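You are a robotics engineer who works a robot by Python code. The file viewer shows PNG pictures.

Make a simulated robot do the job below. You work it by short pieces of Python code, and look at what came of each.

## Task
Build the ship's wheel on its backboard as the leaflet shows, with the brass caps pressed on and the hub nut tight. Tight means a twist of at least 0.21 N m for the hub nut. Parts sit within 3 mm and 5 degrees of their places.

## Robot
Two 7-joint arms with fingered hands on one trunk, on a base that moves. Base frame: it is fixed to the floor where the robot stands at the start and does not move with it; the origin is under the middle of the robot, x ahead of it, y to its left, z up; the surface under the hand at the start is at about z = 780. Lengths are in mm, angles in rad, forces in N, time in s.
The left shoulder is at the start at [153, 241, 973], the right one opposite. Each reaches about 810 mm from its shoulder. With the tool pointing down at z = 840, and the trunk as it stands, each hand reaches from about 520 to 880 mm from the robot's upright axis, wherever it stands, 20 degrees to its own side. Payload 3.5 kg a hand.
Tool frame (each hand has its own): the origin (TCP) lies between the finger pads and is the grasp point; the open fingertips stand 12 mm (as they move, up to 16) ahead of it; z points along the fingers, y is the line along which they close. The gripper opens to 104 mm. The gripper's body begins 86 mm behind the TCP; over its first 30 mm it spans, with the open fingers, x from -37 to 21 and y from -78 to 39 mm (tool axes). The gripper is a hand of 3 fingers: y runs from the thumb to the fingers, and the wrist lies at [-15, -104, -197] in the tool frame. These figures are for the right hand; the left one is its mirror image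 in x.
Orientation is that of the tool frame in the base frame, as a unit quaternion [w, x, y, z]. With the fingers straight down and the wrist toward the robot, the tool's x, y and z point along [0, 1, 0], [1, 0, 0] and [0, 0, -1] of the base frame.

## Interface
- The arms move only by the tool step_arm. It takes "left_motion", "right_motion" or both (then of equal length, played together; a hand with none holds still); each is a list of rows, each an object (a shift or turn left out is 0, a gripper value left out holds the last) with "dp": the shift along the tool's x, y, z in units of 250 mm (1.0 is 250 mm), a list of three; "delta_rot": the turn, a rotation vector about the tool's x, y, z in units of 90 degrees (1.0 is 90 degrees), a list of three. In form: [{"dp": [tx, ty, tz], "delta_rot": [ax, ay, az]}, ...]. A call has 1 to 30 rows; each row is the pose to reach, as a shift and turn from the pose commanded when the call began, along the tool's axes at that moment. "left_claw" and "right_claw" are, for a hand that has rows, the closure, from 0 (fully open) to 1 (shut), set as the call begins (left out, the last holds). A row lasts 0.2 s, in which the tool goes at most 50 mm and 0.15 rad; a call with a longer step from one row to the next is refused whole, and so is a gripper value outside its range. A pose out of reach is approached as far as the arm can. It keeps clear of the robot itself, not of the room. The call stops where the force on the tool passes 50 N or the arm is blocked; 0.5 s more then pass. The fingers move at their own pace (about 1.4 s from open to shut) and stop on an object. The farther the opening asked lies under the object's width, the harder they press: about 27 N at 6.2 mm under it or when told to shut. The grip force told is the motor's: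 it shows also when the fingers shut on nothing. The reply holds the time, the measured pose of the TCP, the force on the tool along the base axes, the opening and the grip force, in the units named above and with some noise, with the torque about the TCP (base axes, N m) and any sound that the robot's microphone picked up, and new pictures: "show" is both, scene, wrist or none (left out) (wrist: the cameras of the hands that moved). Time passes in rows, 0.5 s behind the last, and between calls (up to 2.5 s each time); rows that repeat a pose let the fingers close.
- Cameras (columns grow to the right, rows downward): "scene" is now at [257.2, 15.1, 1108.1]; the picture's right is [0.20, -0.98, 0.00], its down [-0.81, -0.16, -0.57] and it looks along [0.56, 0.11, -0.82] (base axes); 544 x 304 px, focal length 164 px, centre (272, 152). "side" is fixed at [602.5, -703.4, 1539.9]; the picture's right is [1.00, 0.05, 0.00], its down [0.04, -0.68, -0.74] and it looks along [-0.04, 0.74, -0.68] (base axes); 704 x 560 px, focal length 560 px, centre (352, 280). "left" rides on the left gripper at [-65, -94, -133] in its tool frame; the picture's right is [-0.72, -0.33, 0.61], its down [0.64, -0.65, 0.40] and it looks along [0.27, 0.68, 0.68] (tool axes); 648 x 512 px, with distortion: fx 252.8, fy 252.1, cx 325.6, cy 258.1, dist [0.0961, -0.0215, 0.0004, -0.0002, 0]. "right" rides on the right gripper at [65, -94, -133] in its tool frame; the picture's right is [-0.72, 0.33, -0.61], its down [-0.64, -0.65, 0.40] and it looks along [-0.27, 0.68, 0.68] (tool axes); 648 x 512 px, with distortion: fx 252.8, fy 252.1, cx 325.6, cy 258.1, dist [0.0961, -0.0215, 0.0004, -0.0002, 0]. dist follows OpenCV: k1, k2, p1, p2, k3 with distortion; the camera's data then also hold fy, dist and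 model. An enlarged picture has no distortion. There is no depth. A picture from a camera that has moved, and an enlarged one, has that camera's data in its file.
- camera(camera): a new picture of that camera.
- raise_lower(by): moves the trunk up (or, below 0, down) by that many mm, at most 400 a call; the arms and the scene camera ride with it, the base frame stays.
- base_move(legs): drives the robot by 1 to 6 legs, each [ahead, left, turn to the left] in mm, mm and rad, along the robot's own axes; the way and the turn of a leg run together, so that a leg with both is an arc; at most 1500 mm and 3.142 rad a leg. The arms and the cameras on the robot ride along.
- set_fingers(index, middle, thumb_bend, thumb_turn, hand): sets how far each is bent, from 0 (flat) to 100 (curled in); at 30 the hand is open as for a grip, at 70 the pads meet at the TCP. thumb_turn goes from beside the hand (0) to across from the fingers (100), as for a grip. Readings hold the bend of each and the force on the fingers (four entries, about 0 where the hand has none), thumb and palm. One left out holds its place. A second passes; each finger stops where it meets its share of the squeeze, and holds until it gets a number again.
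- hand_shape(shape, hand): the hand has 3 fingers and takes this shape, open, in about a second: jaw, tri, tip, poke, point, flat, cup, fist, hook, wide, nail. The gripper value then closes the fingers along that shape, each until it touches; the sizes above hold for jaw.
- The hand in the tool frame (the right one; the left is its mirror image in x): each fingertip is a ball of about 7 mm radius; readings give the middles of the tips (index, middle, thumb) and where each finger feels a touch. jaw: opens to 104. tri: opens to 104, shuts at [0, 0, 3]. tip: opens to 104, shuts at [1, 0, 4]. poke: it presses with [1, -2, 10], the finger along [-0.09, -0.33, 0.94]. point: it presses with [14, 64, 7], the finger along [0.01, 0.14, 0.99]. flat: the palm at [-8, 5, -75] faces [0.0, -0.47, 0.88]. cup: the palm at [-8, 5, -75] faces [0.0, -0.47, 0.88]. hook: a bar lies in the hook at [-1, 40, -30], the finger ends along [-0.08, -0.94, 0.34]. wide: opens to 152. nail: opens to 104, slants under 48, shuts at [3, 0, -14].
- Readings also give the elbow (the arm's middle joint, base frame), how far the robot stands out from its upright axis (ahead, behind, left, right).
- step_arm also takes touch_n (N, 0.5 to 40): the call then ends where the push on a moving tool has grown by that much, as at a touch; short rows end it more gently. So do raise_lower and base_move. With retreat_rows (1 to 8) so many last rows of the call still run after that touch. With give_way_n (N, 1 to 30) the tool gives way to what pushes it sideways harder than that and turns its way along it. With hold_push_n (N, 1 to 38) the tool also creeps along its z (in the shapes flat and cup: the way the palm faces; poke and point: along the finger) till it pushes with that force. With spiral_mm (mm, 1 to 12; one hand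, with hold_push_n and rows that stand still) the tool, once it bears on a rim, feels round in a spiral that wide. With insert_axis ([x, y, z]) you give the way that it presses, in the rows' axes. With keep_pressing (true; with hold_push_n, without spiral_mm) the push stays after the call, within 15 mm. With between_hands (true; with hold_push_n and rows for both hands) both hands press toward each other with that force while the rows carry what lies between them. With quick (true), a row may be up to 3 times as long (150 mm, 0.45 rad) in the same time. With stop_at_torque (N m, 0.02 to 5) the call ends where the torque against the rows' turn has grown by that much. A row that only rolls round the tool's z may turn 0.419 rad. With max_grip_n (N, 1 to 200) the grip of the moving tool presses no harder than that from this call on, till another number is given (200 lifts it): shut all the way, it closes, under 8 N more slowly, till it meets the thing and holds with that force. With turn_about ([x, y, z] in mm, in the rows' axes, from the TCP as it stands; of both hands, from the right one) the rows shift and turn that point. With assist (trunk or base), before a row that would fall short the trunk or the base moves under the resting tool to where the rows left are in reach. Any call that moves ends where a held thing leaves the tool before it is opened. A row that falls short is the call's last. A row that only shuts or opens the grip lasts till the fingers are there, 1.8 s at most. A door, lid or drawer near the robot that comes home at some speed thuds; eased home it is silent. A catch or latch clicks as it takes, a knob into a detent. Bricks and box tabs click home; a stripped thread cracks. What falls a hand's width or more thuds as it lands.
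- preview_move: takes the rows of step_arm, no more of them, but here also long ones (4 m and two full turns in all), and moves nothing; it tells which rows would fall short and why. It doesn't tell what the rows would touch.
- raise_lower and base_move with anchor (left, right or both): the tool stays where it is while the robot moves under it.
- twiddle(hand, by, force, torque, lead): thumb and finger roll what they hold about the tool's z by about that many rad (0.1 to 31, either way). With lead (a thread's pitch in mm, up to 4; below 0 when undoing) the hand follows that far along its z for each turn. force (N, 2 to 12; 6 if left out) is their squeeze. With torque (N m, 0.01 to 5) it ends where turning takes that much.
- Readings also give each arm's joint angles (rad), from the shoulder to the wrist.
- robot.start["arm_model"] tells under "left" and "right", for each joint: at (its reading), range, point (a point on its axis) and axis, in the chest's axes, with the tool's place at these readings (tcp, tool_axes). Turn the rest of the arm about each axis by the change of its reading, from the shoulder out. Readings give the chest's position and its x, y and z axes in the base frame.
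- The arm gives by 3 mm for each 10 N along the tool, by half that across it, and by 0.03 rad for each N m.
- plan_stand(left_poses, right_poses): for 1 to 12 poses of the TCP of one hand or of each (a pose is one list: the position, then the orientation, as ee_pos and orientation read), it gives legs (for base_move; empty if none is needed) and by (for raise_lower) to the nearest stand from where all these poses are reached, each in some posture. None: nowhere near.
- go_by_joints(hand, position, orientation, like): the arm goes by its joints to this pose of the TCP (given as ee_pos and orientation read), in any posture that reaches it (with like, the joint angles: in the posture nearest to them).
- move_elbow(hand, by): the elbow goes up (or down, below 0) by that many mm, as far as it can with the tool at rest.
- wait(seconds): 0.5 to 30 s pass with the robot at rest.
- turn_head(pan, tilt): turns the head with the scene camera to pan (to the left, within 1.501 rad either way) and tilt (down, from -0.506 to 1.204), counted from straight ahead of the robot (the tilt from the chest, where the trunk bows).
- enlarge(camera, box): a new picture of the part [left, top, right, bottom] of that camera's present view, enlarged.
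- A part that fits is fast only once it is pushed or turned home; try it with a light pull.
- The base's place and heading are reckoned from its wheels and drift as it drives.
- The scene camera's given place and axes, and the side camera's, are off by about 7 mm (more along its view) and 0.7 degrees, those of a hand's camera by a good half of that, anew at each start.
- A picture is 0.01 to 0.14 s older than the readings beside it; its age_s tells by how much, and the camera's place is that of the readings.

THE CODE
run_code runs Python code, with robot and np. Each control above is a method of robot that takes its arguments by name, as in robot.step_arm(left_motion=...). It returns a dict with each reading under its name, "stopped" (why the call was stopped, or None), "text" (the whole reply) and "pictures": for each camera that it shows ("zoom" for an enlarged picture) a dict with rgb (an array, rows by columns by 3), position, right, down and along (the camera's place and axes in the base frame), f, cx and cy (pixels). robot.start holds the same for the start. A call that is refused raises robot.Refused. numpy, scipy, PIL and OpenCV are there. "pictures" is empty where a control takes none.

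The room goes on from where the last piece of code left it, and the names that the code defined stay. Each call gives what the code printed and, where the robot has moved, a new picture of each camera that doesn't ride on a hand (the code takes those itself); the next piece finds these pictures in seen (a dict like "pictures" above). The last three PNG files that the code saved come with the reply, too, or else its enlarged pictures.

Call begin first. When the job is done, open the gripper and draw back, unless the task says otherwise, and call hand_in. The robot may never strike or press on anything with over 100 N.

Request:
begin()

```text
The code runs in /workdir/runs/start0.
time_s: 0.0
left_ee_pos: [404.4, 272.1, 1109.6]
left_orientation: [0.0, 0.707, 0.707, 0.0]
left_wrist_force: [1.1, -0.3, 0.5]
left_torque: [-0.03, -0.01, 0.0]
left_opening: 103.8
left_gripper_force: 0.1
left_shape: jaw
left_bend: [30.0, 30.0, 30.0, 97.0]
left_finger forces: [0.0, 0.0, 0.0, 0.0, 0.0, 0.0]
left_fingertips: [[-5.4, 57.9, 2.9], [11.3, 59.3, 4.1], [-0.4, -59.2, 1.9]]
left_joint angles: [2.834, 1.04, -1.232, 1.976, 1.922, -2.011, 1.037]
left_elbow: [257.2, 488.7, 1115.0]
right_ee_pos: [453.7, -130.9, 1101.3]
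right_orientation: [0.0, 0.707, 0.707, 0.001]
right_wrist_force: [0.6, -0.3, -0.1]
right_torque: [0.0, 0.03, 0.0]
right_opening: 103.7
right_gripper_force: 0.1
right_shape: jaw
right_bend: [30.0, 30.0, 30.0, 97.0]
right_finger forces: [0.1, 0.1, 0.0, 0.1, 0.0, 0.1]
right_fingertips: [[4.9, 57.8, 2.8], [-10.4, 59.2, 4.9], [-0.4, -58.8, 2.7]]
right_joint angles: [2.62, 0.576, -1.115, 1.869, 1.737, -2.011, 1.333]
right_elbow: [353.6, -382.1, 1149.0]
trunk travel left (down, up): [-75.0, 679.0]
robot x, y, heading: [-1.2, 1.1, 0.001]
stands out: [530.0, 240.0, 558.0, 453.0]
chest position: [134.0, 0.9, 980.8]
chest axes: [[0.9282, 0.0, -0.3722], [0.0, 1.0, 0.0], [0.3722, 0.0, 0.9282]]
head pan, tilt: [0.199, 0.965]
at 0 s; pictures: scene, side
```

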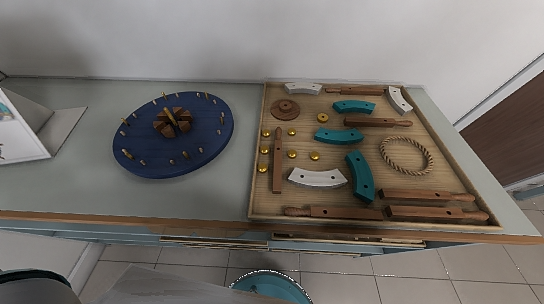

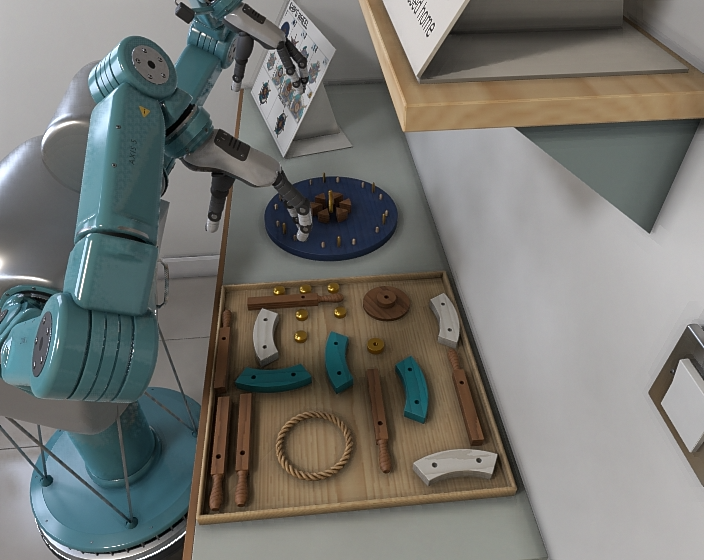

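```python
from PIL import Image
import os, json
def save(p,name):
    Image.fromarray(np.asarray(p['rgb']).astype('uint8')).save(name)
print(robot.start.keys())
r=robot.enlarge(camera='side',box=[230,0,370,160]); save(r['pictures']['zoom'],'a.png')
r=robot.enlarge(camera='side',box=[250,165,410,275]); save(r['pictures']['zoom'],'b.png')
r=robot.enlarge(camera='side',box=[190,260,530,540]); save(r['pictures']['zoom'],'c.png')
print(r['text'])
print({k:(v if k!='rgb' else v.shape) for k,v in r['pictures']['zoom'].items()})
```

```text
dict_keys(['stopped', 'text', 'time_s', 'left_ee_pos', 'left_orientation', 'left_wrist_force', 'left_torque', 'left_opening', 'left_gripper_force', 'left_shape', 'left_bend', 'left_finger forces', 'left_fingertips', 'left_joint angles', 'left_elbow', 'right_ee_pos', 'right_orientation', 'right_wrist_force', 'right_torque', 'right_opening', 'right_gripper_force', 'right_shape', 'right_bend', 'right_finger forces', 'right_fingertips', 'right_joint angles', 'right_elbow', 'trunk travel left (down, up)', 'robot x, y, heading', 'stands out', 'chest position', 'chest axes', 'head pan, tilt', 'pictures', 'arm_model'])
2.00 times; it has an f, cx and cy of its own
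{'position': array([ 602.5, -703.4, 1539.9]), 'right': array([0.9986, 0.0535, 0.    ]), 'down': array([ 0.0362, -0.6753, -0.7366]), 'along': array([-0.0394,  0.7356, -0.6763]), 'f': 1120.8, 'cx': 336.0, 'cy': 40.0, 'age_s': 0.063, 'rgb': (560, 704, 3)}
at 0 s; pictures: a.png, b.png, c.png
```

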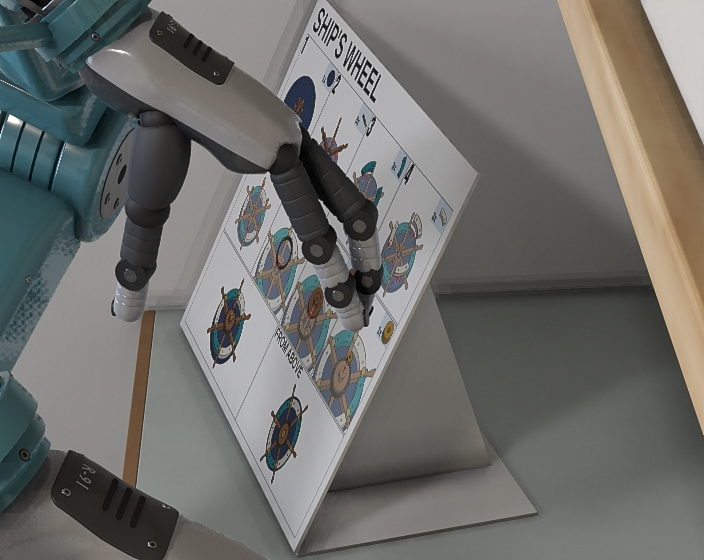

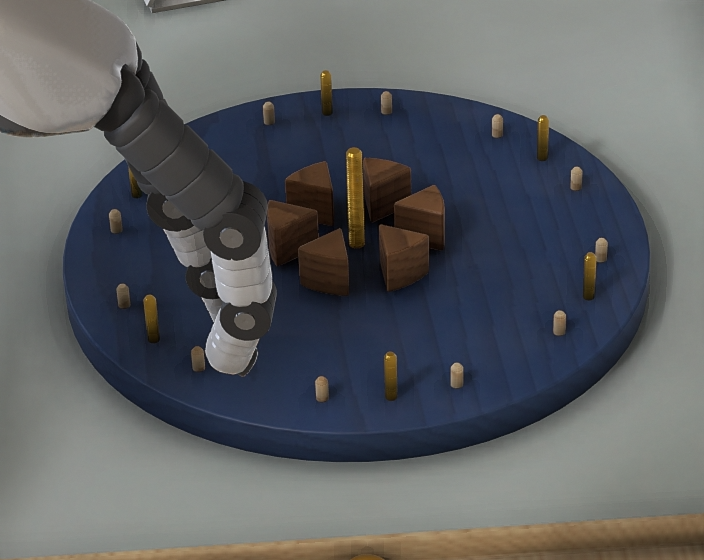

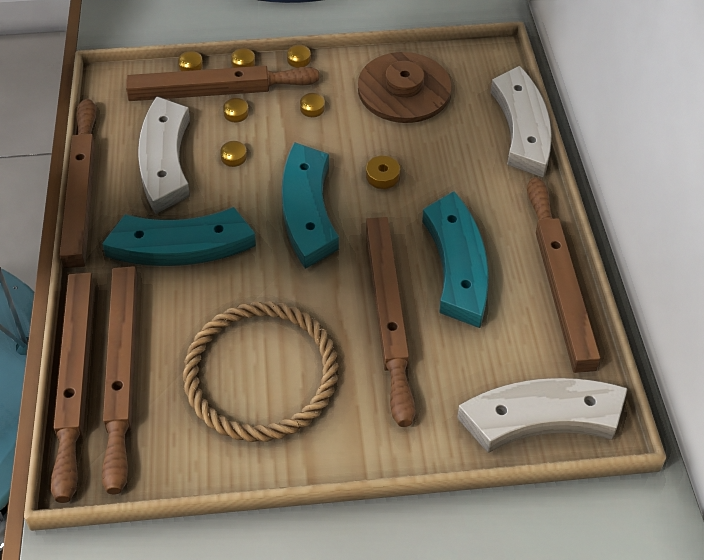

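```python
r=robot.turn_head(pan=0.9,tilt=0.5); save(r['pictures']['scene'],'a.png')
p=r['pictures']['scene'];print({k:(v if k!='rgb' else v.shape) for k,v in p.items()})
r=robot.camera(camera='left'); save(r['pictures']['left'],'b.png')
p=r['pictures']['left'];print({k:(v if k!='rgb' else v.shape) for k,v in p.items()})
r=robot.camera(camera='right'); save(r['pictures']['right'],'c.png')
print(robot.start['arm_model'])
```

```text
{'position': array([ 243.2,   77. , 1149.4]), 'right': array([ 0.7845, -0.6202,  0.    ]), 'down': array([-0.2972, -0.376 , -0.8777]), 'along': array([ 0.5443,  0.6885, -0.4793]), 'f': 164.4, 'cx': 272.0, 'cy': 152.0, 'age_s': 0.066, 'rgb': (304, 544, 3)}
{'position': array([ 310.3,  207.6, 1242.2]), 'right': array([-0.326, -0.718, -0.615]), 'down': array([-0.6519,  0.6419, -0.4038]), 'along': array([ 0.6847,  0.2693, -0.6773]), 'f': 252.8, 'cx': 325.6, 'cy': 258.1, 'fy': 252.1, 'dist': array([ 0.0961, -0.0215,  0.0004, -0.0002,  0.    ]), 'model': 'radial', 'age_s': 0.067, 'rgb': (512, 648, 3)}
{'left': {'at': [2.83441, 1.03969, -1.23203, 1.97571, 1.92196, -2.0101, 1.0362], 'range': [[-1.15192, 2.96706], [-0.40143, 2.56563], [-2.56563, 2.56563], [0.03491, 2.51327], [-2.86234, 2.86234], [-2.00713, 2.00713], [-3.00197, 3.00197]], 'point': [[20.0, 173.5, 0.0], [20.0, 240.5, 0.0], [33.9, 318.5, 43.7], [64.2, 486.8, 170.8], [56.2, 434.8, 248.2], [32.5, 287.4, 364.5], [79.6, 287.4, 336.1]], 'axis': [[0.0, -1.0, 0.0], [-0.9532, 0.0, 0.3024], [-0.1532, -0.8622, -0.4828], [0.9857, -0.1683, -0.0121], [0.1254, 0.7788, -0.6146], [-0.445, -0.5095, -0.7365], [-0.8559, 0.0, 0.5172]], 'slides': [False, False, False, False, False, False, False], 'tcp': [202.9, 272.3, 220.4], 'tool_axes': [[0.0, 1.0, 0.0], [0.9281, 0.0, 0.3723], [0.3723, 0.0, -0.9281]]}, 'right':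 {'at': [2.61956, 0.57509, -1.11527, 1.86837, 1.73713, -2.00992, 1.3343], 'range': [[-1.15192, 2.96706], [-0.40143, 2.56563], [-2.56563, 2.56563], [0.03491, 2.51327], [-2.86234, 2.86234], [-2.00713, 2.00713], [-3.00197, 3.00197]], 'point': [[20.0, -173.5, 0.0], [20.0, -240.5, 0.0], [57.9, -289.7, 65.8], [142.3, -382.9, 237.8], [129.9, -313.1, 299.0], [81.8, -146.5, 374.9], [128.8, -146.5, 346.5]], 'axis': [[0.0, -1.0, 0.0], [0.8668, 0.0, -0.4987], [0.4184, -0.5439, 0.7274], [-0.8977, -0.3691, 0.2404], [-0.2543, 0.88, 0.4012], [0.5033, -0.2338, 0.8319], [0.8556, 0.0001, -0.5177]], 'slides': [False, False, False, False, False, False, False], 'tcp': [252.1, -131.4, 230.6], 'tool_axes': [[-0.0004, 1.0, -0.0005], [0.9283, 0.0005, 0.3718], [0.3718, -0.0003, -0.9283]]}}
at 1 s; pictures: scene, side, a.png, b.png, c.png
```

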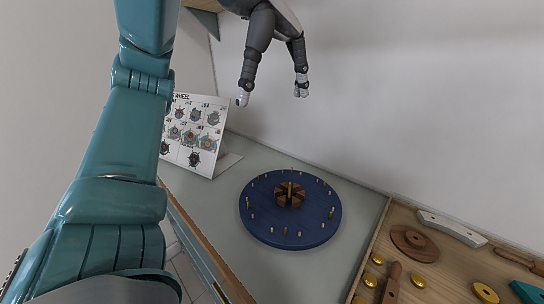

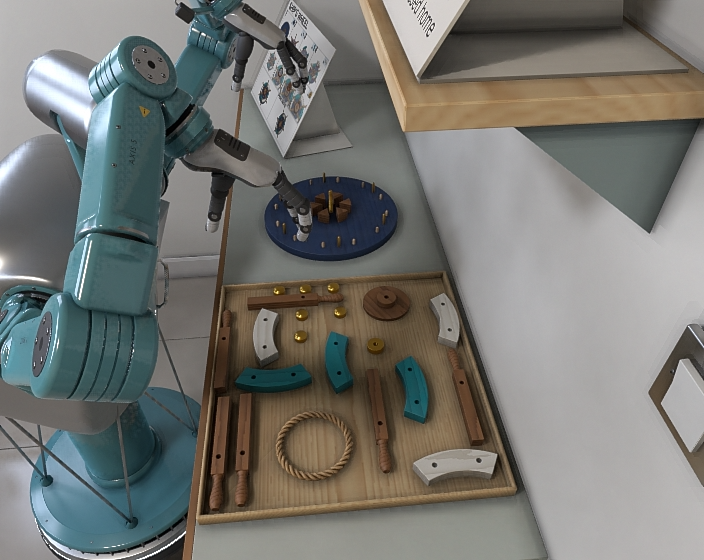

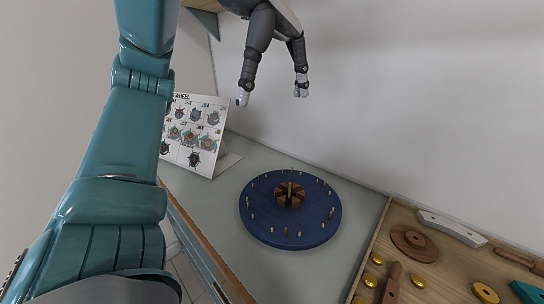

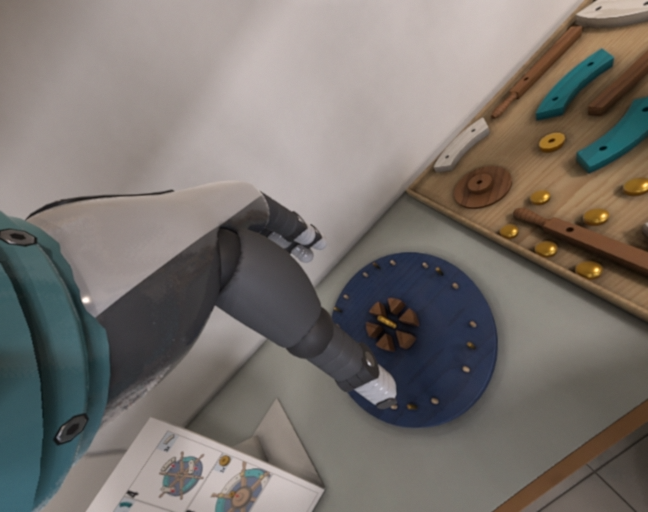

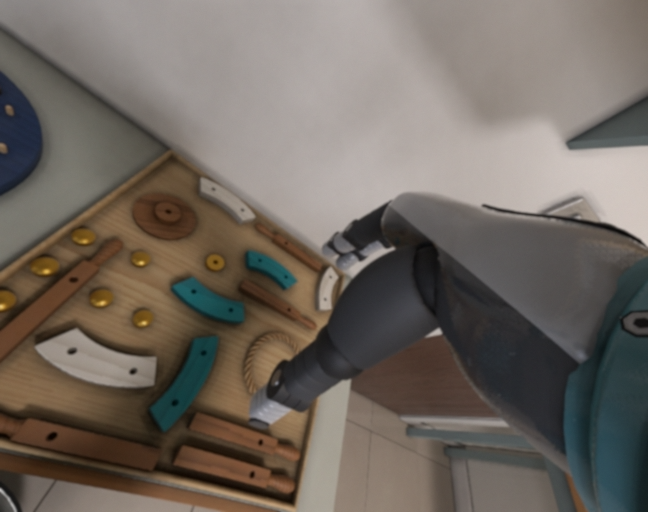

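```python
r=robot.enlarge(camera='scene',box=[140,85,240,185]); save(r['pictures']['zoom'],'a.png');print(r['text'])
r=robot.enlarge(camera='side',box=[350,0,704,200]); save(r['pictures']['zoom'],'b.png')
r=robot.enlarge(camera='left',box=[80,400,340,512]); save(r['pictures']['zoom'],'c.png')
```

```text
3.04 times; it has an f, cx and cy of its own
at 1 s; pictures: a.png, b.png, c.png
```

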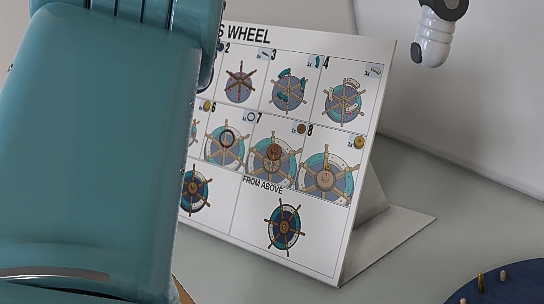

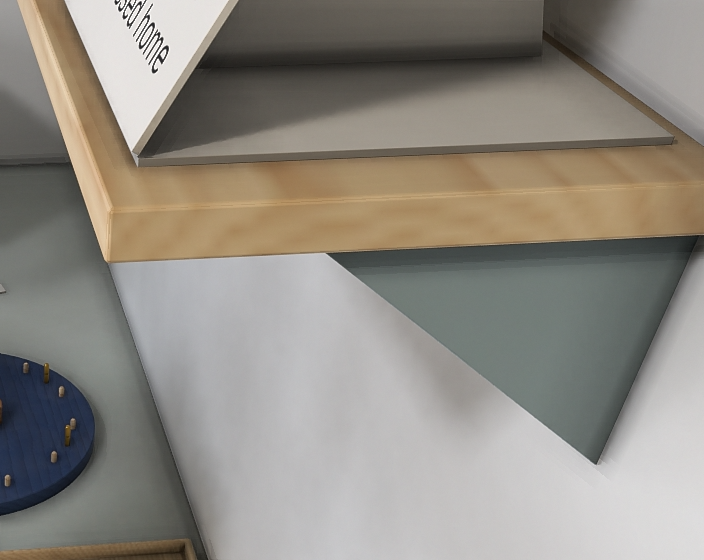

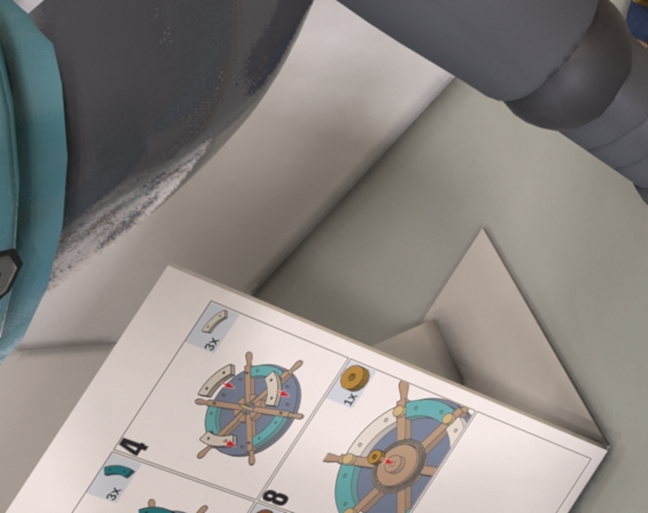

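```python
r=robot.turn_head(pan=-0.5,tilt=-0.45); save(r['pictures']['scene'],'a.png')
p=r['pictures']['scene'];print({k:(v if k!='rgb' else v.shape) for k,v in p.items()})
```

```text
{'position': array([ 250.5,  -37.2, 1239.6]), 'right': array([-0.4786, -0.8781,  0.    ]), 'down': array([ 0.3809, -0.2076, -0.901 ]), 'along': array([ 0.7911, -0.4312,  0.4338]), 'f': 164.4, 'cx': 272.0, 'cy': 152.0, 'age_s': 0.094, 'rgb': (304, 544, 3)}
at 3 s; pictures: scene, side, a.png
```

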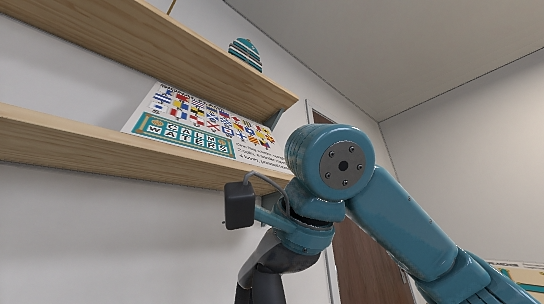

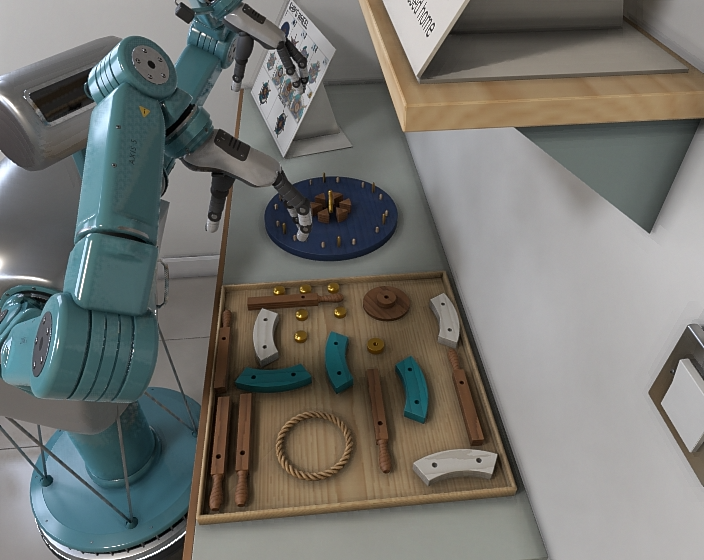

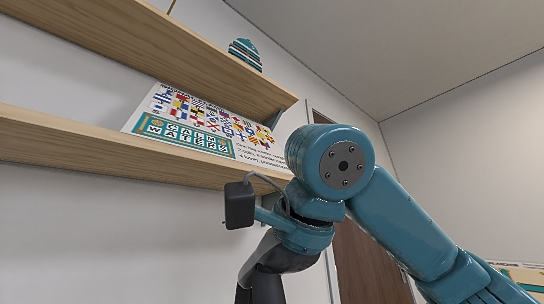

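```python
import time, cv2
from scipy.spatial.transform import Rotation as Rot
S={'r':None}
def upd(r):
    if 'left_ee_pos' in r and 'right_ee_pos' in r: S['r']=r
    elif S['r'] is not None:
        S['r']={**S['r'],**{k:v for k,v in r.items() if k not in('pictures',)}}
    return r
def q2R(q): return Rot.from_quat([q[1],q[2],q[3],q[0]]).as_matrix()
def R2q(R):
    q=Rot.from_matrix(R).as_quat(); return [float(q[3]),float(q[0]),float(q[1]),float(q[2])]
def pose(h,r=None):
    r=r or S['r']; return np.array(r[h+'_ee_pos'],float), q2R(r[h+'_orientation'])
R0=np.array([[0,1,0],[1,0,0],[0,0,-1]],float).T
def Rz(a): return Rot.from_euler('z',a,degrees=True).as_matrix()
def Rx(a): return Rot.from_euler('x',a,degrees=True).as_matrix()
def Ry(a): return Rot.from_euler('y',a,degrees=True).as_matrix()
def Rd(yaw): return Rz(yaw)@R0
def rows_to(p0,Ra,p1,Rb,step=40,astep=0.13,n=None):
    d=Ra.T@(np.array(p1,float)-p0); rv=Rot.from_matrix(Ra.T@Rb).as_rotvec()
    if n is None: n=max(1,int(np.ceil(max(np.linalg.norm(d)/step,np.linalg.norm(rv)/astep))))
    return [{'dp':(d*(i/n)/250).tolist(),'delta_rot':(rv*(i/n)/(np.pi/2)).tolist()} for i in range(1,n+1)]
def ray(p,u,v):
    if p.get('dist') is not None and np.any(p['dist']):
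        K=np.array([[p['f'],0,p['cx']],[0,p.get('fy',p['f']),p['cy']],[0,0,1]])
        a,b=cv2.undistortPoints(np.array([[[u,v]]],float),K,np.array(p['dist'],float))[0,0]
    else: a,b=(u-p['cx'])/p['f'],(v-p['cy'])/p.get('fy',p['f'])
    return np.array(p['along'])+a*np.array(p['right'])+b*np.array(p['down'])
def bp(p,u,v,z):
    d=ray(p,u,v); o=np.array(p['position']); return o+d*(z-o[2])/d[2]
def proj(p,X):
    X=np.atleast_2d(np.array(X,float))-np.array(p['position'])
    c=np.stack([X@p['right'],X@p['down'],X@p['along']],-1)
    a=c[:,0]/c[:,2]; b=c[:,1]/c[:,2]
    if p.get('dist') is not None and np.any(p['dist']):
        k1,k2,p1,p2,k3=p['dist']; r2=a*a+b*b; s=1+k1*r2+k2*r2**2+k3*r2**3
        a,b=a*s+2*p1*a*b+p2*(r2+2*a*a), b*s+p1*(r2+2*b*b)+2*p2*a*b
    return np.stack([a*p['f']+p['cx'],b*p.get('fy',p['f'])+p['cy']],-1)
def tri(obs):
    A=np.zeros((3,3));b=np.zeros(3)
    for p,u,v in obs:
        d=ray(p,u,v);d/=np.linalg.norm(d);M=np.eye(3)-np.outer(d,d);A+=M;b+=M@np.array(p['position'])
    X=np.linalg.solve(A,b)
    return X,[float(np.linalg.norm(np.cross(ray(p,u,v)/np.linalg.norm(ray(p,u,v)),X-p['position']))) for p,u,v in obs]
np.set_printoptions(precision=2,suppress=True,linewidth=160)
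r=upd(robot.turn_head(pan=0.0,tilt=0.9))
print(r['text'])
ps=seen['side']
for nm,(u,v) in dict(leaf_bl=(250,93),leaf_br=(285,158),board=(331,222),tray1=(222,287),tray2=(448,277),tray3=(515,493),tray4=(198,522)).items():
    print(nm,bp(ps,u,v,780))
p,R=pose('left')
rows=rows_to(p,R,p+[20,0,-30],Rz(40)@R)
print(robot.preview_move(left_motion=rows)['text'])
```

```text
time_s: 5.3
left_ee_pos: [404.4, 272.1, 1109.6]
left_orientation: [0.0, 0.707, 0.707, 0.0]
left_wrist_force: [0.1, 0.5, -0.8]
left_torque: [-0.02, -0.03, -0.01]
left_opening: 103.8
left_gripper_force: 0.1
left_shape: jaw
left_bend: [30.0, 30.0, 30.0, 97.0]
left_finger forces: [0.1, 0.1, 0.1, 0.1, 0.0, 0.1]
left_fingertips: [[-5.4, 57.9, 2.9], [11.3, 59.3, 4.1], [-0.4, -59.2, 1.9]]
left_joint angles: [2.834, 1.04, -1.232, 1.976, 1.922, -2.011, 1.037]
left_elbow: [257.2, 488.7, 1115.0]
right_ee_pos: [453.7, -130.9, 1101.3]
right_orientation: [0.0, 0.707, 0.707, 0.001]
right_wrist_force: [-0.3, -0.1, -0.6]
right_torque: [-0.02, 0.06, 0.0]
right_opening: 103.7
right_gripper_force: 0.0
right_shape: jaw
right_bend: [30.0, 30.0, 30.0, 97.0]
right_finger forces: [0.1, 0.0, 0.1, 0.0, 0.0, 0.1]
right_fingertips: [[4.9, 57.8, 2.8], [-10.4, 59.2, 4.9], [-0.4, -58.8, 2.7]]
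right_joint angles: [2.62, 0.576, -1.115, 1.869, 1.737, -2.011, 1.333]
right_elbow: [353.6, -382.1, 1149.0]
trunk travel left (down, up): [-75.0, 679.0]
robot x, y, heading: [-1.2, 1.1, 0.001]
stands out: [530.0, 240.0, 558.0, 453.0]
chest position: [134.0, 0.9, 980.8]
chest axes: [[0.9282, 0.0, -0.3722], [0.0, 1.0, 0.0], [0.3722, 0.0, 0.9282]]
head pan, tilt: [0.0, 0.902]
leaf_bl [190.8  975.61 780.  ]
leaf_br [357.02 587.13 780.  ]
board [500.47 314.11 780.  ]
tray1 [302.53  88.93 780.  ]
tray2 [751.09 142.42 780.  ]
tray3 [ 812.94 -310.45  780.  ]
tray4 [ 374.63 -375.35  780.  ]
left hand would fall short: row 3, 4, 5, 6 (row 3: joint 1, 6 at its end (1 is at the shoulder); short by 5.0 mm and 0.122 rad; another posture of the arm reaches the last pose; with assist the robot looks for a place from which the rows are in reach)
left fingertips at the last pose, as now bent (base frame): [[473.0, 305.0, 1077.0], [462.0, 319.0, 1076.0], [379.0, 234.0, 1078.0]]
at 5 s; pictures: scene, side
```

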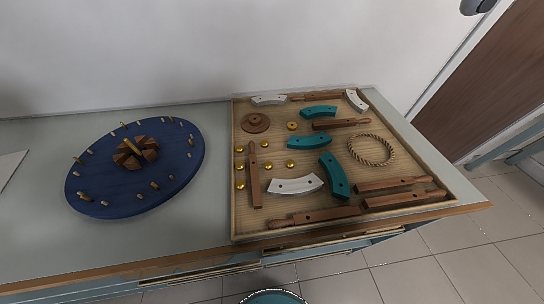

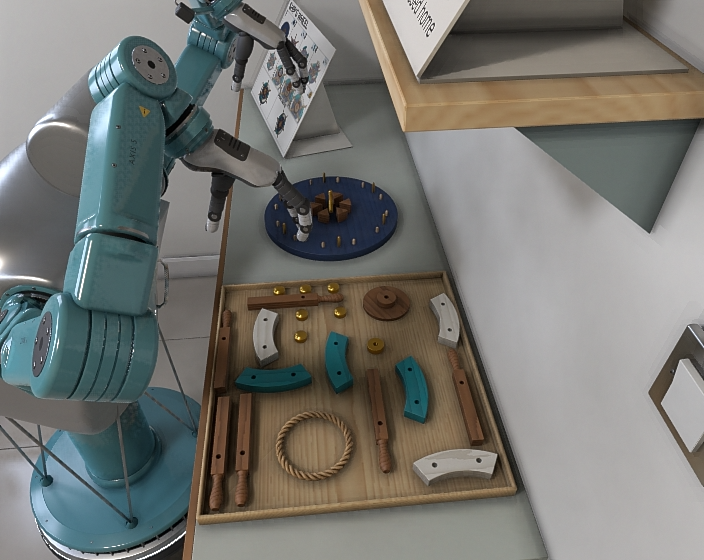

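```python
r=upd(robot.turn_head(pan=1.5,tilt=0.6)); save(r['pictures']['scene'],'a.png')
r=upd(robot.turn_head(pan=-1.5,tilt=0.6)); save(r['pictures']['scene'],'b.png')
r=upd(robot.turn_head(pan=0,tilt=0.9))
```

```text
at 12 s; pictures: scene, side, a.png, b.png
```

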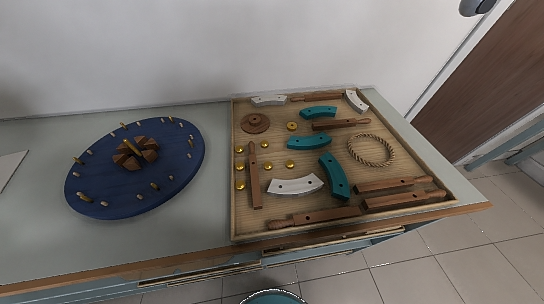

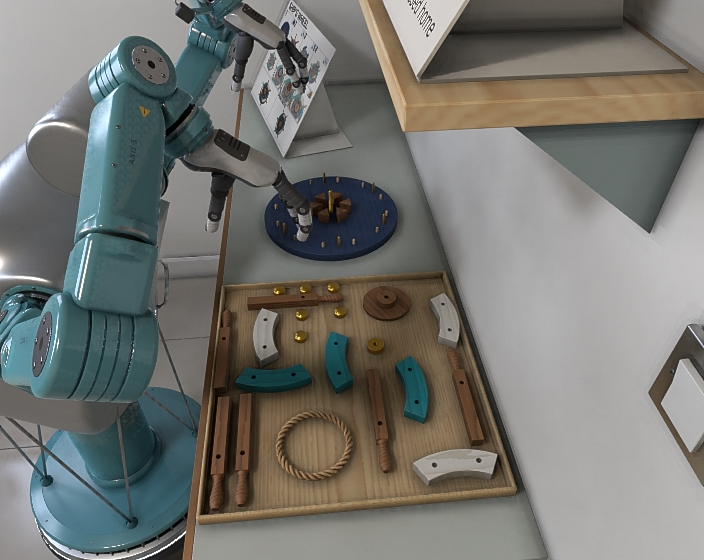

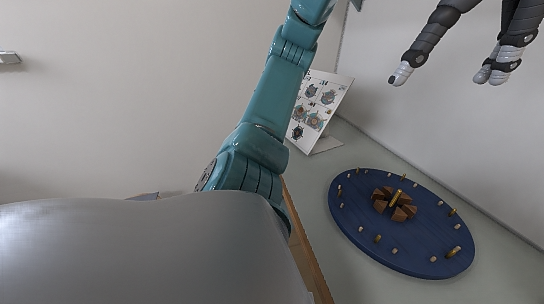

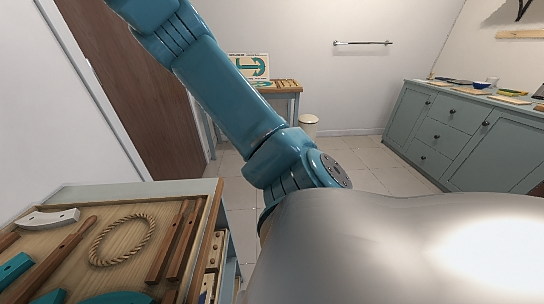

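```python
AM=robot.start['arm_model']
def fk_chest(h,q,full=False):
    m=AM[h]; T=np.eye(4); pts=[];axs=[]
    for i in range(7):
        a=np.array(m['axis'][i],float);a/=np.linalg.norm(a); pt=np.array(m['point'][i],float)
        pts.append(T[:3,:3]@pt+T[:3,3]); axs.append(T[:3,:3]@a)
        Ri=Rot.from_rotvec(a*(q[i]-m['at'][i])).as_matrix()
        Ti=np.eye(4);Ti[:3,:3]=Ri;Ti[:3,3]=pt-Ri@pt
        T=T@Ti
    p=T[:3,:3]@np.array(m['tcp'])+T[:3,3]; R=T[:3,:3]@np.array(m['tool_axes']).T
    if full: return p,R,np.array(pts),np.array(axs)
    return p,R
def chest(r=None):
    r=r or S['r']; return np.array(r['chest position'],float), np.array(r['chest axes'],float).T
def fk(h,q,ch=None):
    c,C=ch or chest(); p,R=fk_chest(h,q); return c+C@p, C@R
print(fk('left',S['r']['left_joint angles']),pose('left'))
r=upd(robot.base_move(legs=[[-220,0,0],[0,100,0.6]]))
print(r['text'])
r=upd(robot.turn_head(pan=0.45,tilt=0.35)); save(r['pictures']['scene'],'a.png')
r=robot.camera(camera='left'); save(r['pictures']['left'],'b.png')
```

```text
(array([ 404.31,  273.4 , 1109.65]), array([[-0.,  1., -0.],
       [ 1.,  0.,  0.],
       [ 0., -0., -1.]])) (array([ 404.4,  272.1, 1109.6]), array([[ 0.,  1.,  0.],
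       [ 1.,  0.,  0.],
       [ 0.,  0., -1.]]))
time_s: 15.9
left_ee_pos: [-78.5, 550.9, 1110.2]
left_orientation: [0.0, 0.463, 0.887, -0.001]
left_wrist_force: [-0.8, -0.1, 0.8]
left_torque: [0.0, 0.0, -0.03]
left_opening: 103.8
left_gripper_force: 0.0
left_shape: jaw
left_bend: [30.0, 30.0, 30.0, 97.0]
left_finger forces: [0.0, 0.1, 0.0, 0.0, 0.0, 0.0]
left_fingertips: [[-5.4, 57.9, 2.9], [11.3, 59.3, 4.1], [-0.4, -59.2, 1.9]]
left_joint angles: [2.834, 1.04, -1.232, 1.976, 1.922, -2.011, 1.037]
left_elbow: [-321.5, 640.7, 1115.1]
right_ee_pos: [192.7, 246.5, 1100.9]
right_orientation: [0.0, 0.462, 0.887, -0.001]
right_wrist_force: [-1.5, -0.5, -0.6]
right_torque: [-0.01, 0.03, 0.0]
right_opening: 103.7
right_gripper_force: 0.0
right_shape: jaw
right_bend: [30.0, 30.0, 30.0, 97.0]
right_finger forces: [0.0, 0.0, 0.1, 0.0, 0.0, 0.1]
right_fingertips: [[4.9, 57.8, 2.8], [-10.4, 59.2, 4.9], [-0.4, -58.8, 2.7]]
right_joint angles: [2.62, 0.574, -1.115, 1.869, 1.737, -2.011, 1.333]
right_elbow: [255.2, -17.4, 1152.8]
trunk travel left (down, up): [-75.0, 679.0]
robot x, y, heading: [-254.4, 95.1, 0.609]
stands out: [530.0, 240.0, 558.0, 453.0]
chest position: [-144.6, 172.5, 980.2]
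chest axes: [[0.7612, 0.5311, -0.3722], [-0.5723, 0.8201, -0.0002], [0.3051, 0.2131, 0.9282]]
head pan, tilt: [0.0, 0.901]
at 17 s; pictures: scene, side, a.png, b.png
```

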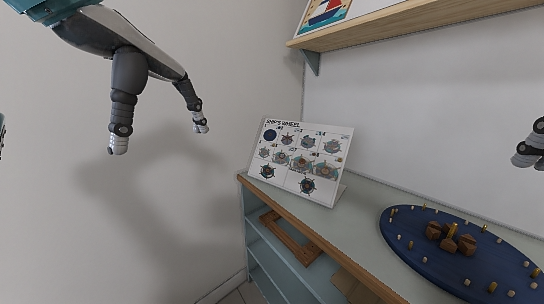

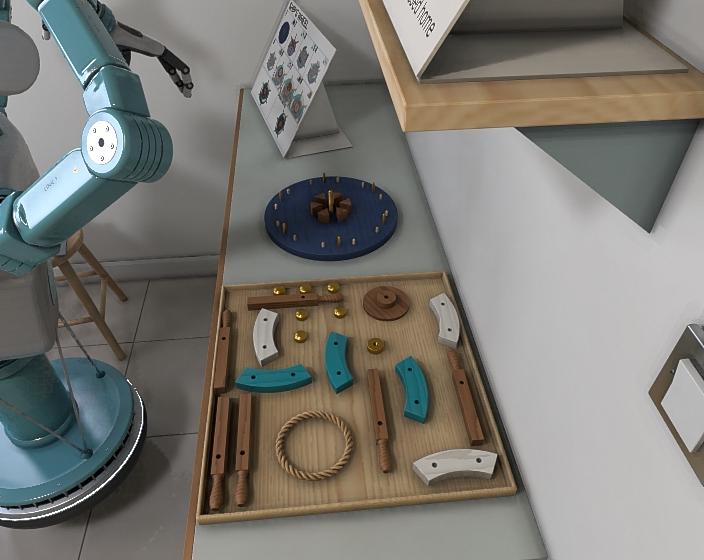

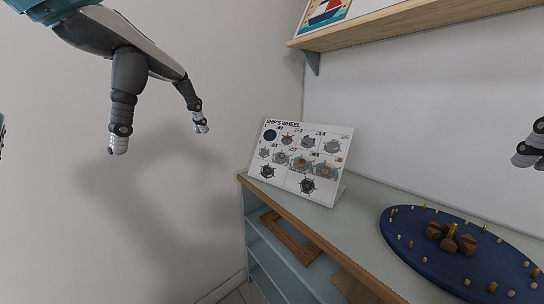

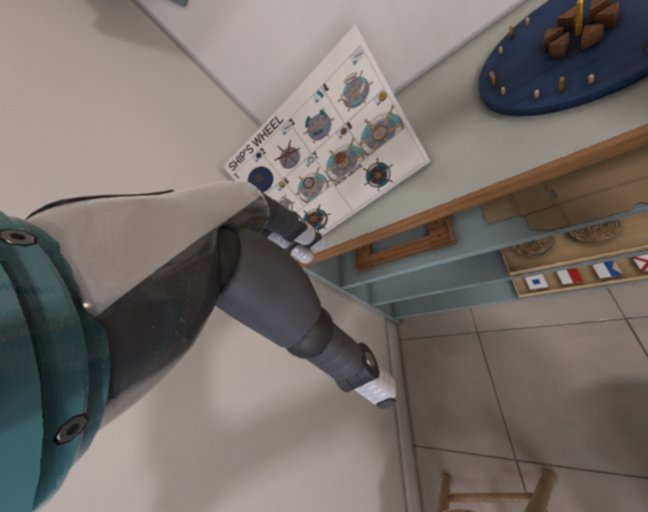

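```python
def step(h,rows,**kw):
    r=robot.step_arm(**{h+'_motion':rows},**kw); upd(r)
    if r['stopped']: print('STOPPED:',r['stopped'])
    return r
def move(h,p1,R1=None,stepmm=40,astep=0.13,n=None,**kw):
    p0,Ra=pose(h)
    if R1 is None: R1=Ra
    rows=rows_to(p0,Ra,p1,R1,stepmm,astep,n)
    if len(rows)>30:
        k=len(rows)//2
        r=step(h,rows[:k][:30],**kw)
        if r['stopped']: return r
        return move(h,p1,R1,stepmm,astep,**kw)
    r=step(h,rows,**kw)
    p,R=pose(h); e=np.linalg.norm(p-p1); ea=np.degrees(Rot.from_matrix(R.T@R1).magnitude())
    if e>2.5 or ea>1.5: print('move off by',np.round(p-p1,1),round(ea,1),'deg')
    return r
def prev(h,p1,R1):
    p0,Ra=pose(h); return robot.preview_move(**{h+'_motion':rows_to(p0,Ra,p1,R1)[:30]})['text']
p,R=pose('left')
tp=np.array([20,660,960.]);tR=Rd(45)
print(prev('left',tp,tR))
```

```text
every row is in reach
left fingertips at the last pose, as now bent (base frame): [[66.0, 696.0, 957.0], [54.0, 709.0, 956.0], [-21.0, 617.0, 958.0]]
at 17 s; pictures: scene, side
```

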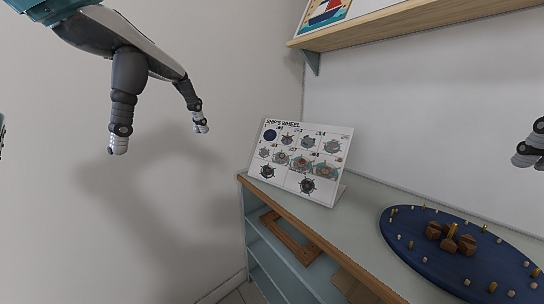

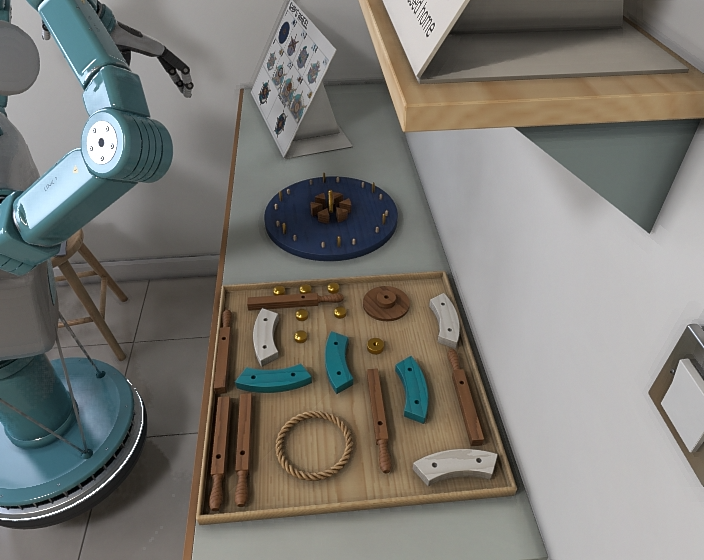

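```python
r=move('left',np.array([30,690,940.]),Rd(50))
r=robot.camera(camera='left'); save(r['pictures']['left'],'b.png')
```

```text
at 19 s; pictures: scene, side, b.png
```

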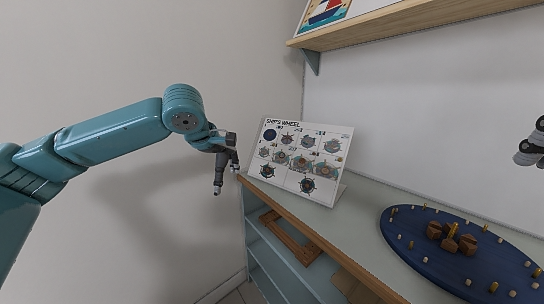

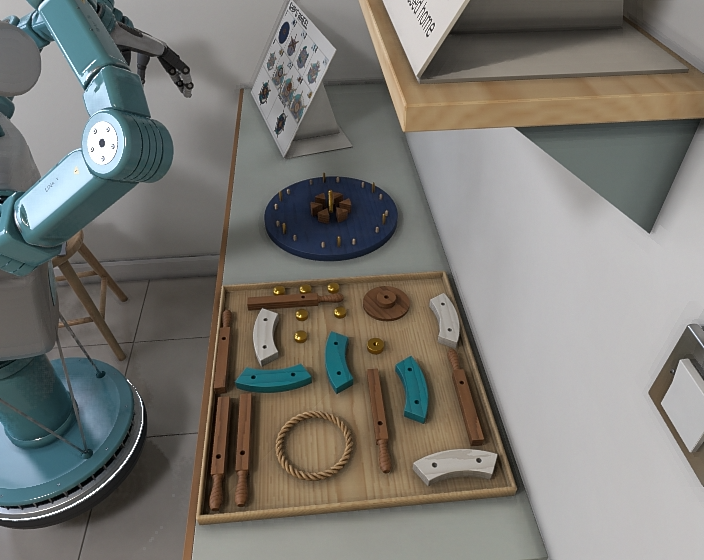

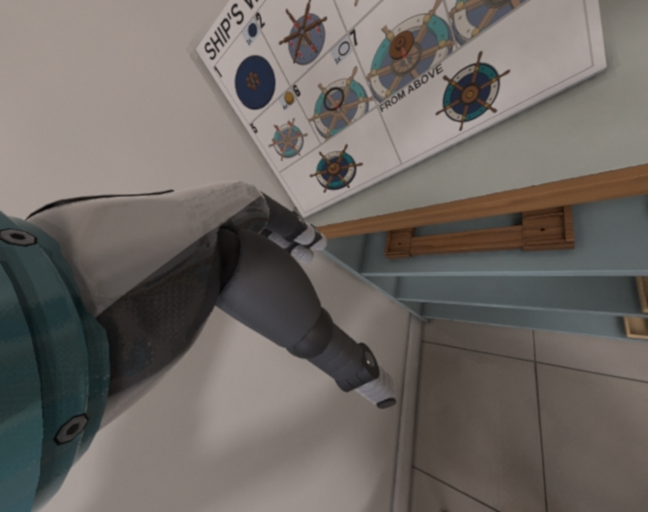

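```python
pA=r['pictures']['left']
r=move('left',np.array([40,690,1010.]),Rd(45))
r=robot.camera(camera='left'); save(r['pictures']['left'],'b.png'); pB=r['pictures']['left']
```

```text
at 20 s; pictures: scene, side, b.png
```

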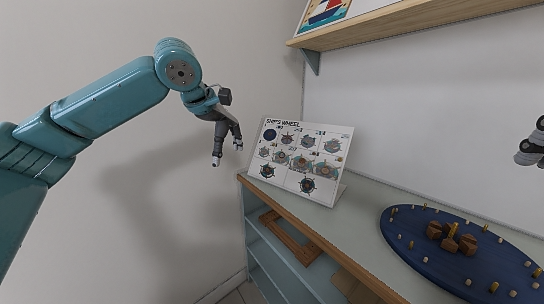

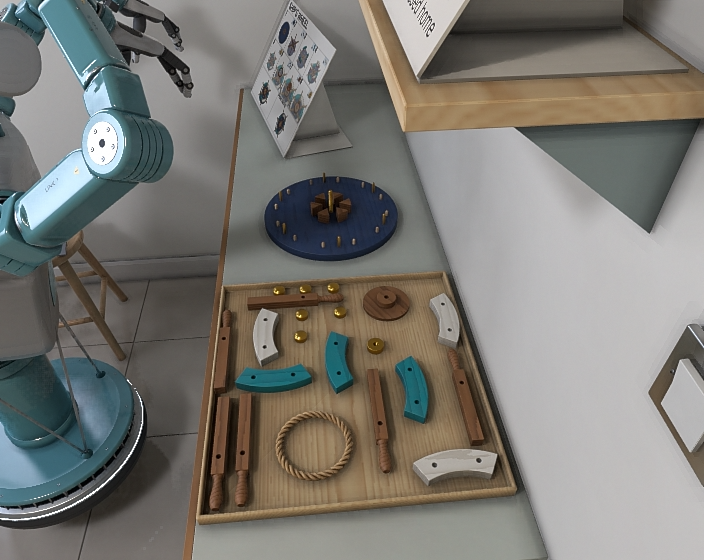

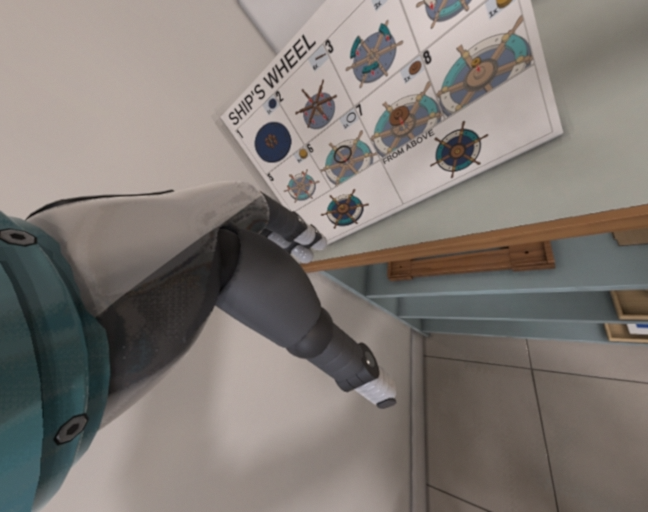

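```python
def zoom(cam,u,v,w,name=None):
    W,H={'left':(648,512),'right':(648,512),'scene':(544,304),'side':(704,560)}[cam]
    h=w*H/W
    box=[u-w/2,v-h/2,u+w/2,v+h/2]
    box=[int(round(max(0,box[0]))),int(round(max(0,box[1]))),int(round(min(W,box[2]))),int(round(min(H,box[3])))]
    r=robot.enlarge(camera=cam,box=box); p=r['pictures']['zoom']
    if name: save(p,name)
    return p
def rot_save(ps,name,ang=-30):
    ims=[Image.fromarray(p['rgb']).rotate(ang,resample=Image.BICUBIC,expand=False) for p in ps]
    W=sum(i.width for i in ims);o=Image.new('RGB',(W,ims[0].height));x=0
    for i in ims: o.paste(i,(x,0));x+=i.width
    o.save(name)
rot_save([zoom('left',270,130,108),zoom('left',315,95,108)],'a.png')
rot_save([zoom('left',368,48,120),zoom('left',440,40,120)],'b.png')
rot_save([zoom('left',298,178,108),zoom('left',343,146,108)],'c.png')
```

```text
at 20 s; pictures: a.png, b.png, c.png
```

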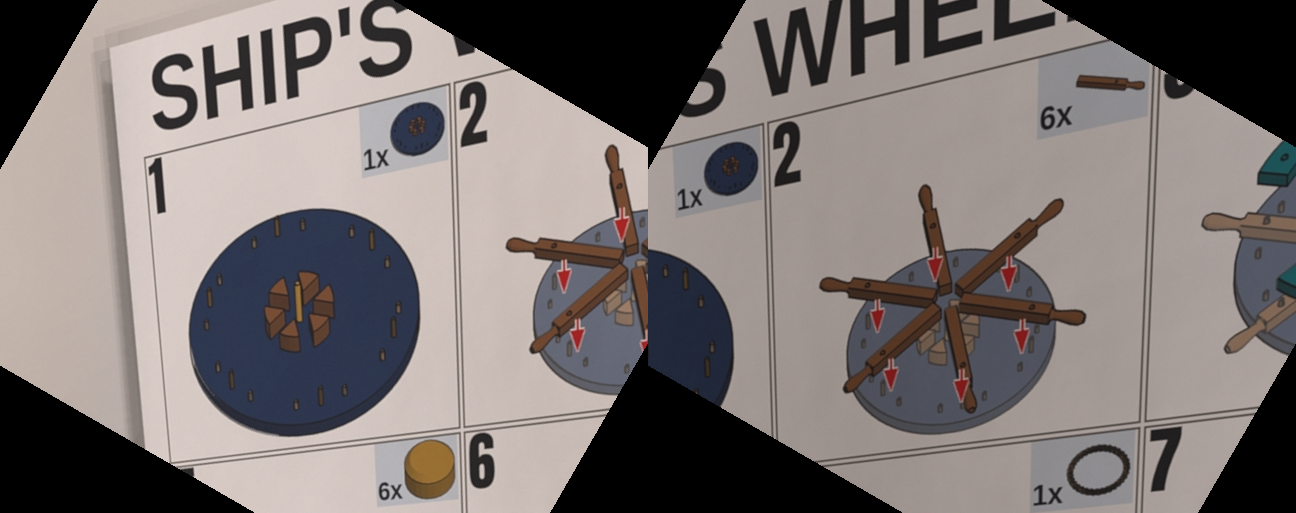

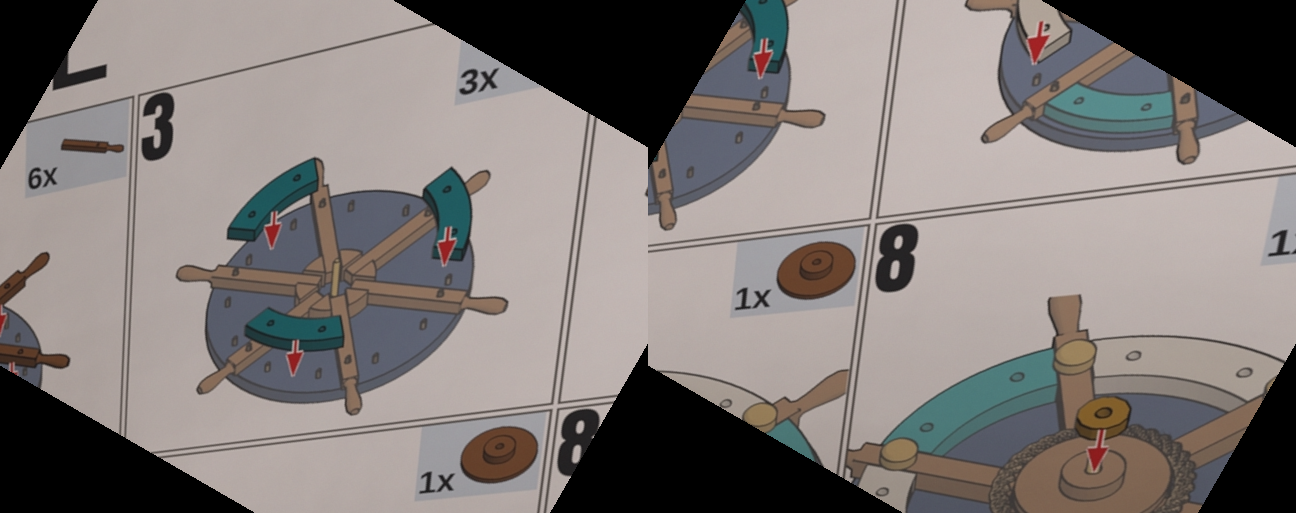

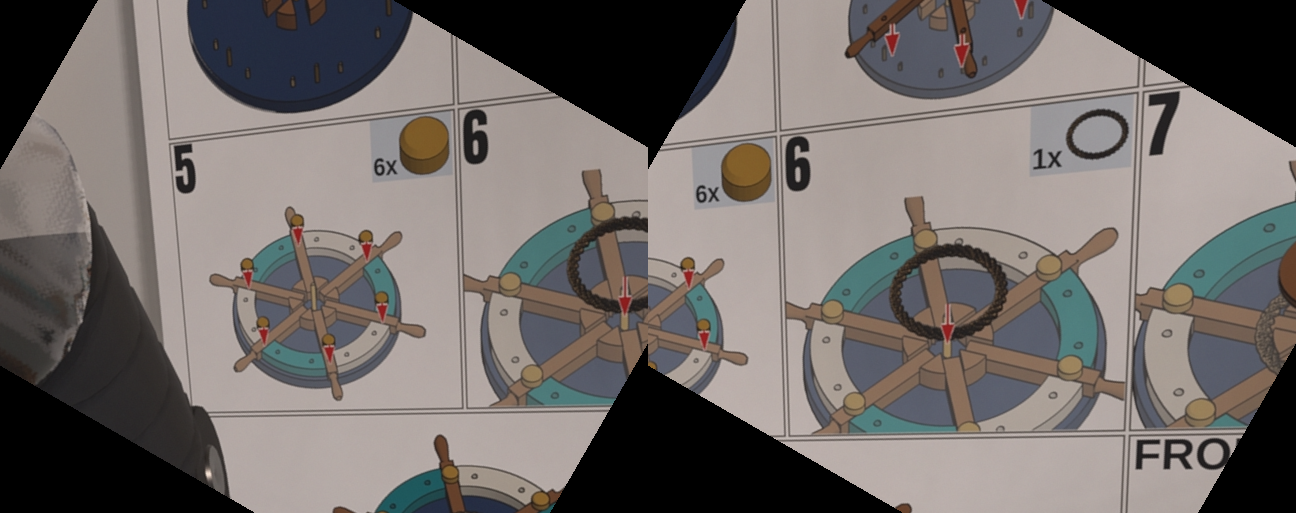

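```python
rot_save([zoom('left',402,108,130),zoom('left',482,62,160)],'a.png')
rot_save([zoom('left',345,208,108),zoom('left',458,150,108)],'b.png',-24)
rot_save([zoom('scene',305,160,150)],'c.png',0)
```

```text
at 20 s; pictures: a.png, b.png, c.png
```

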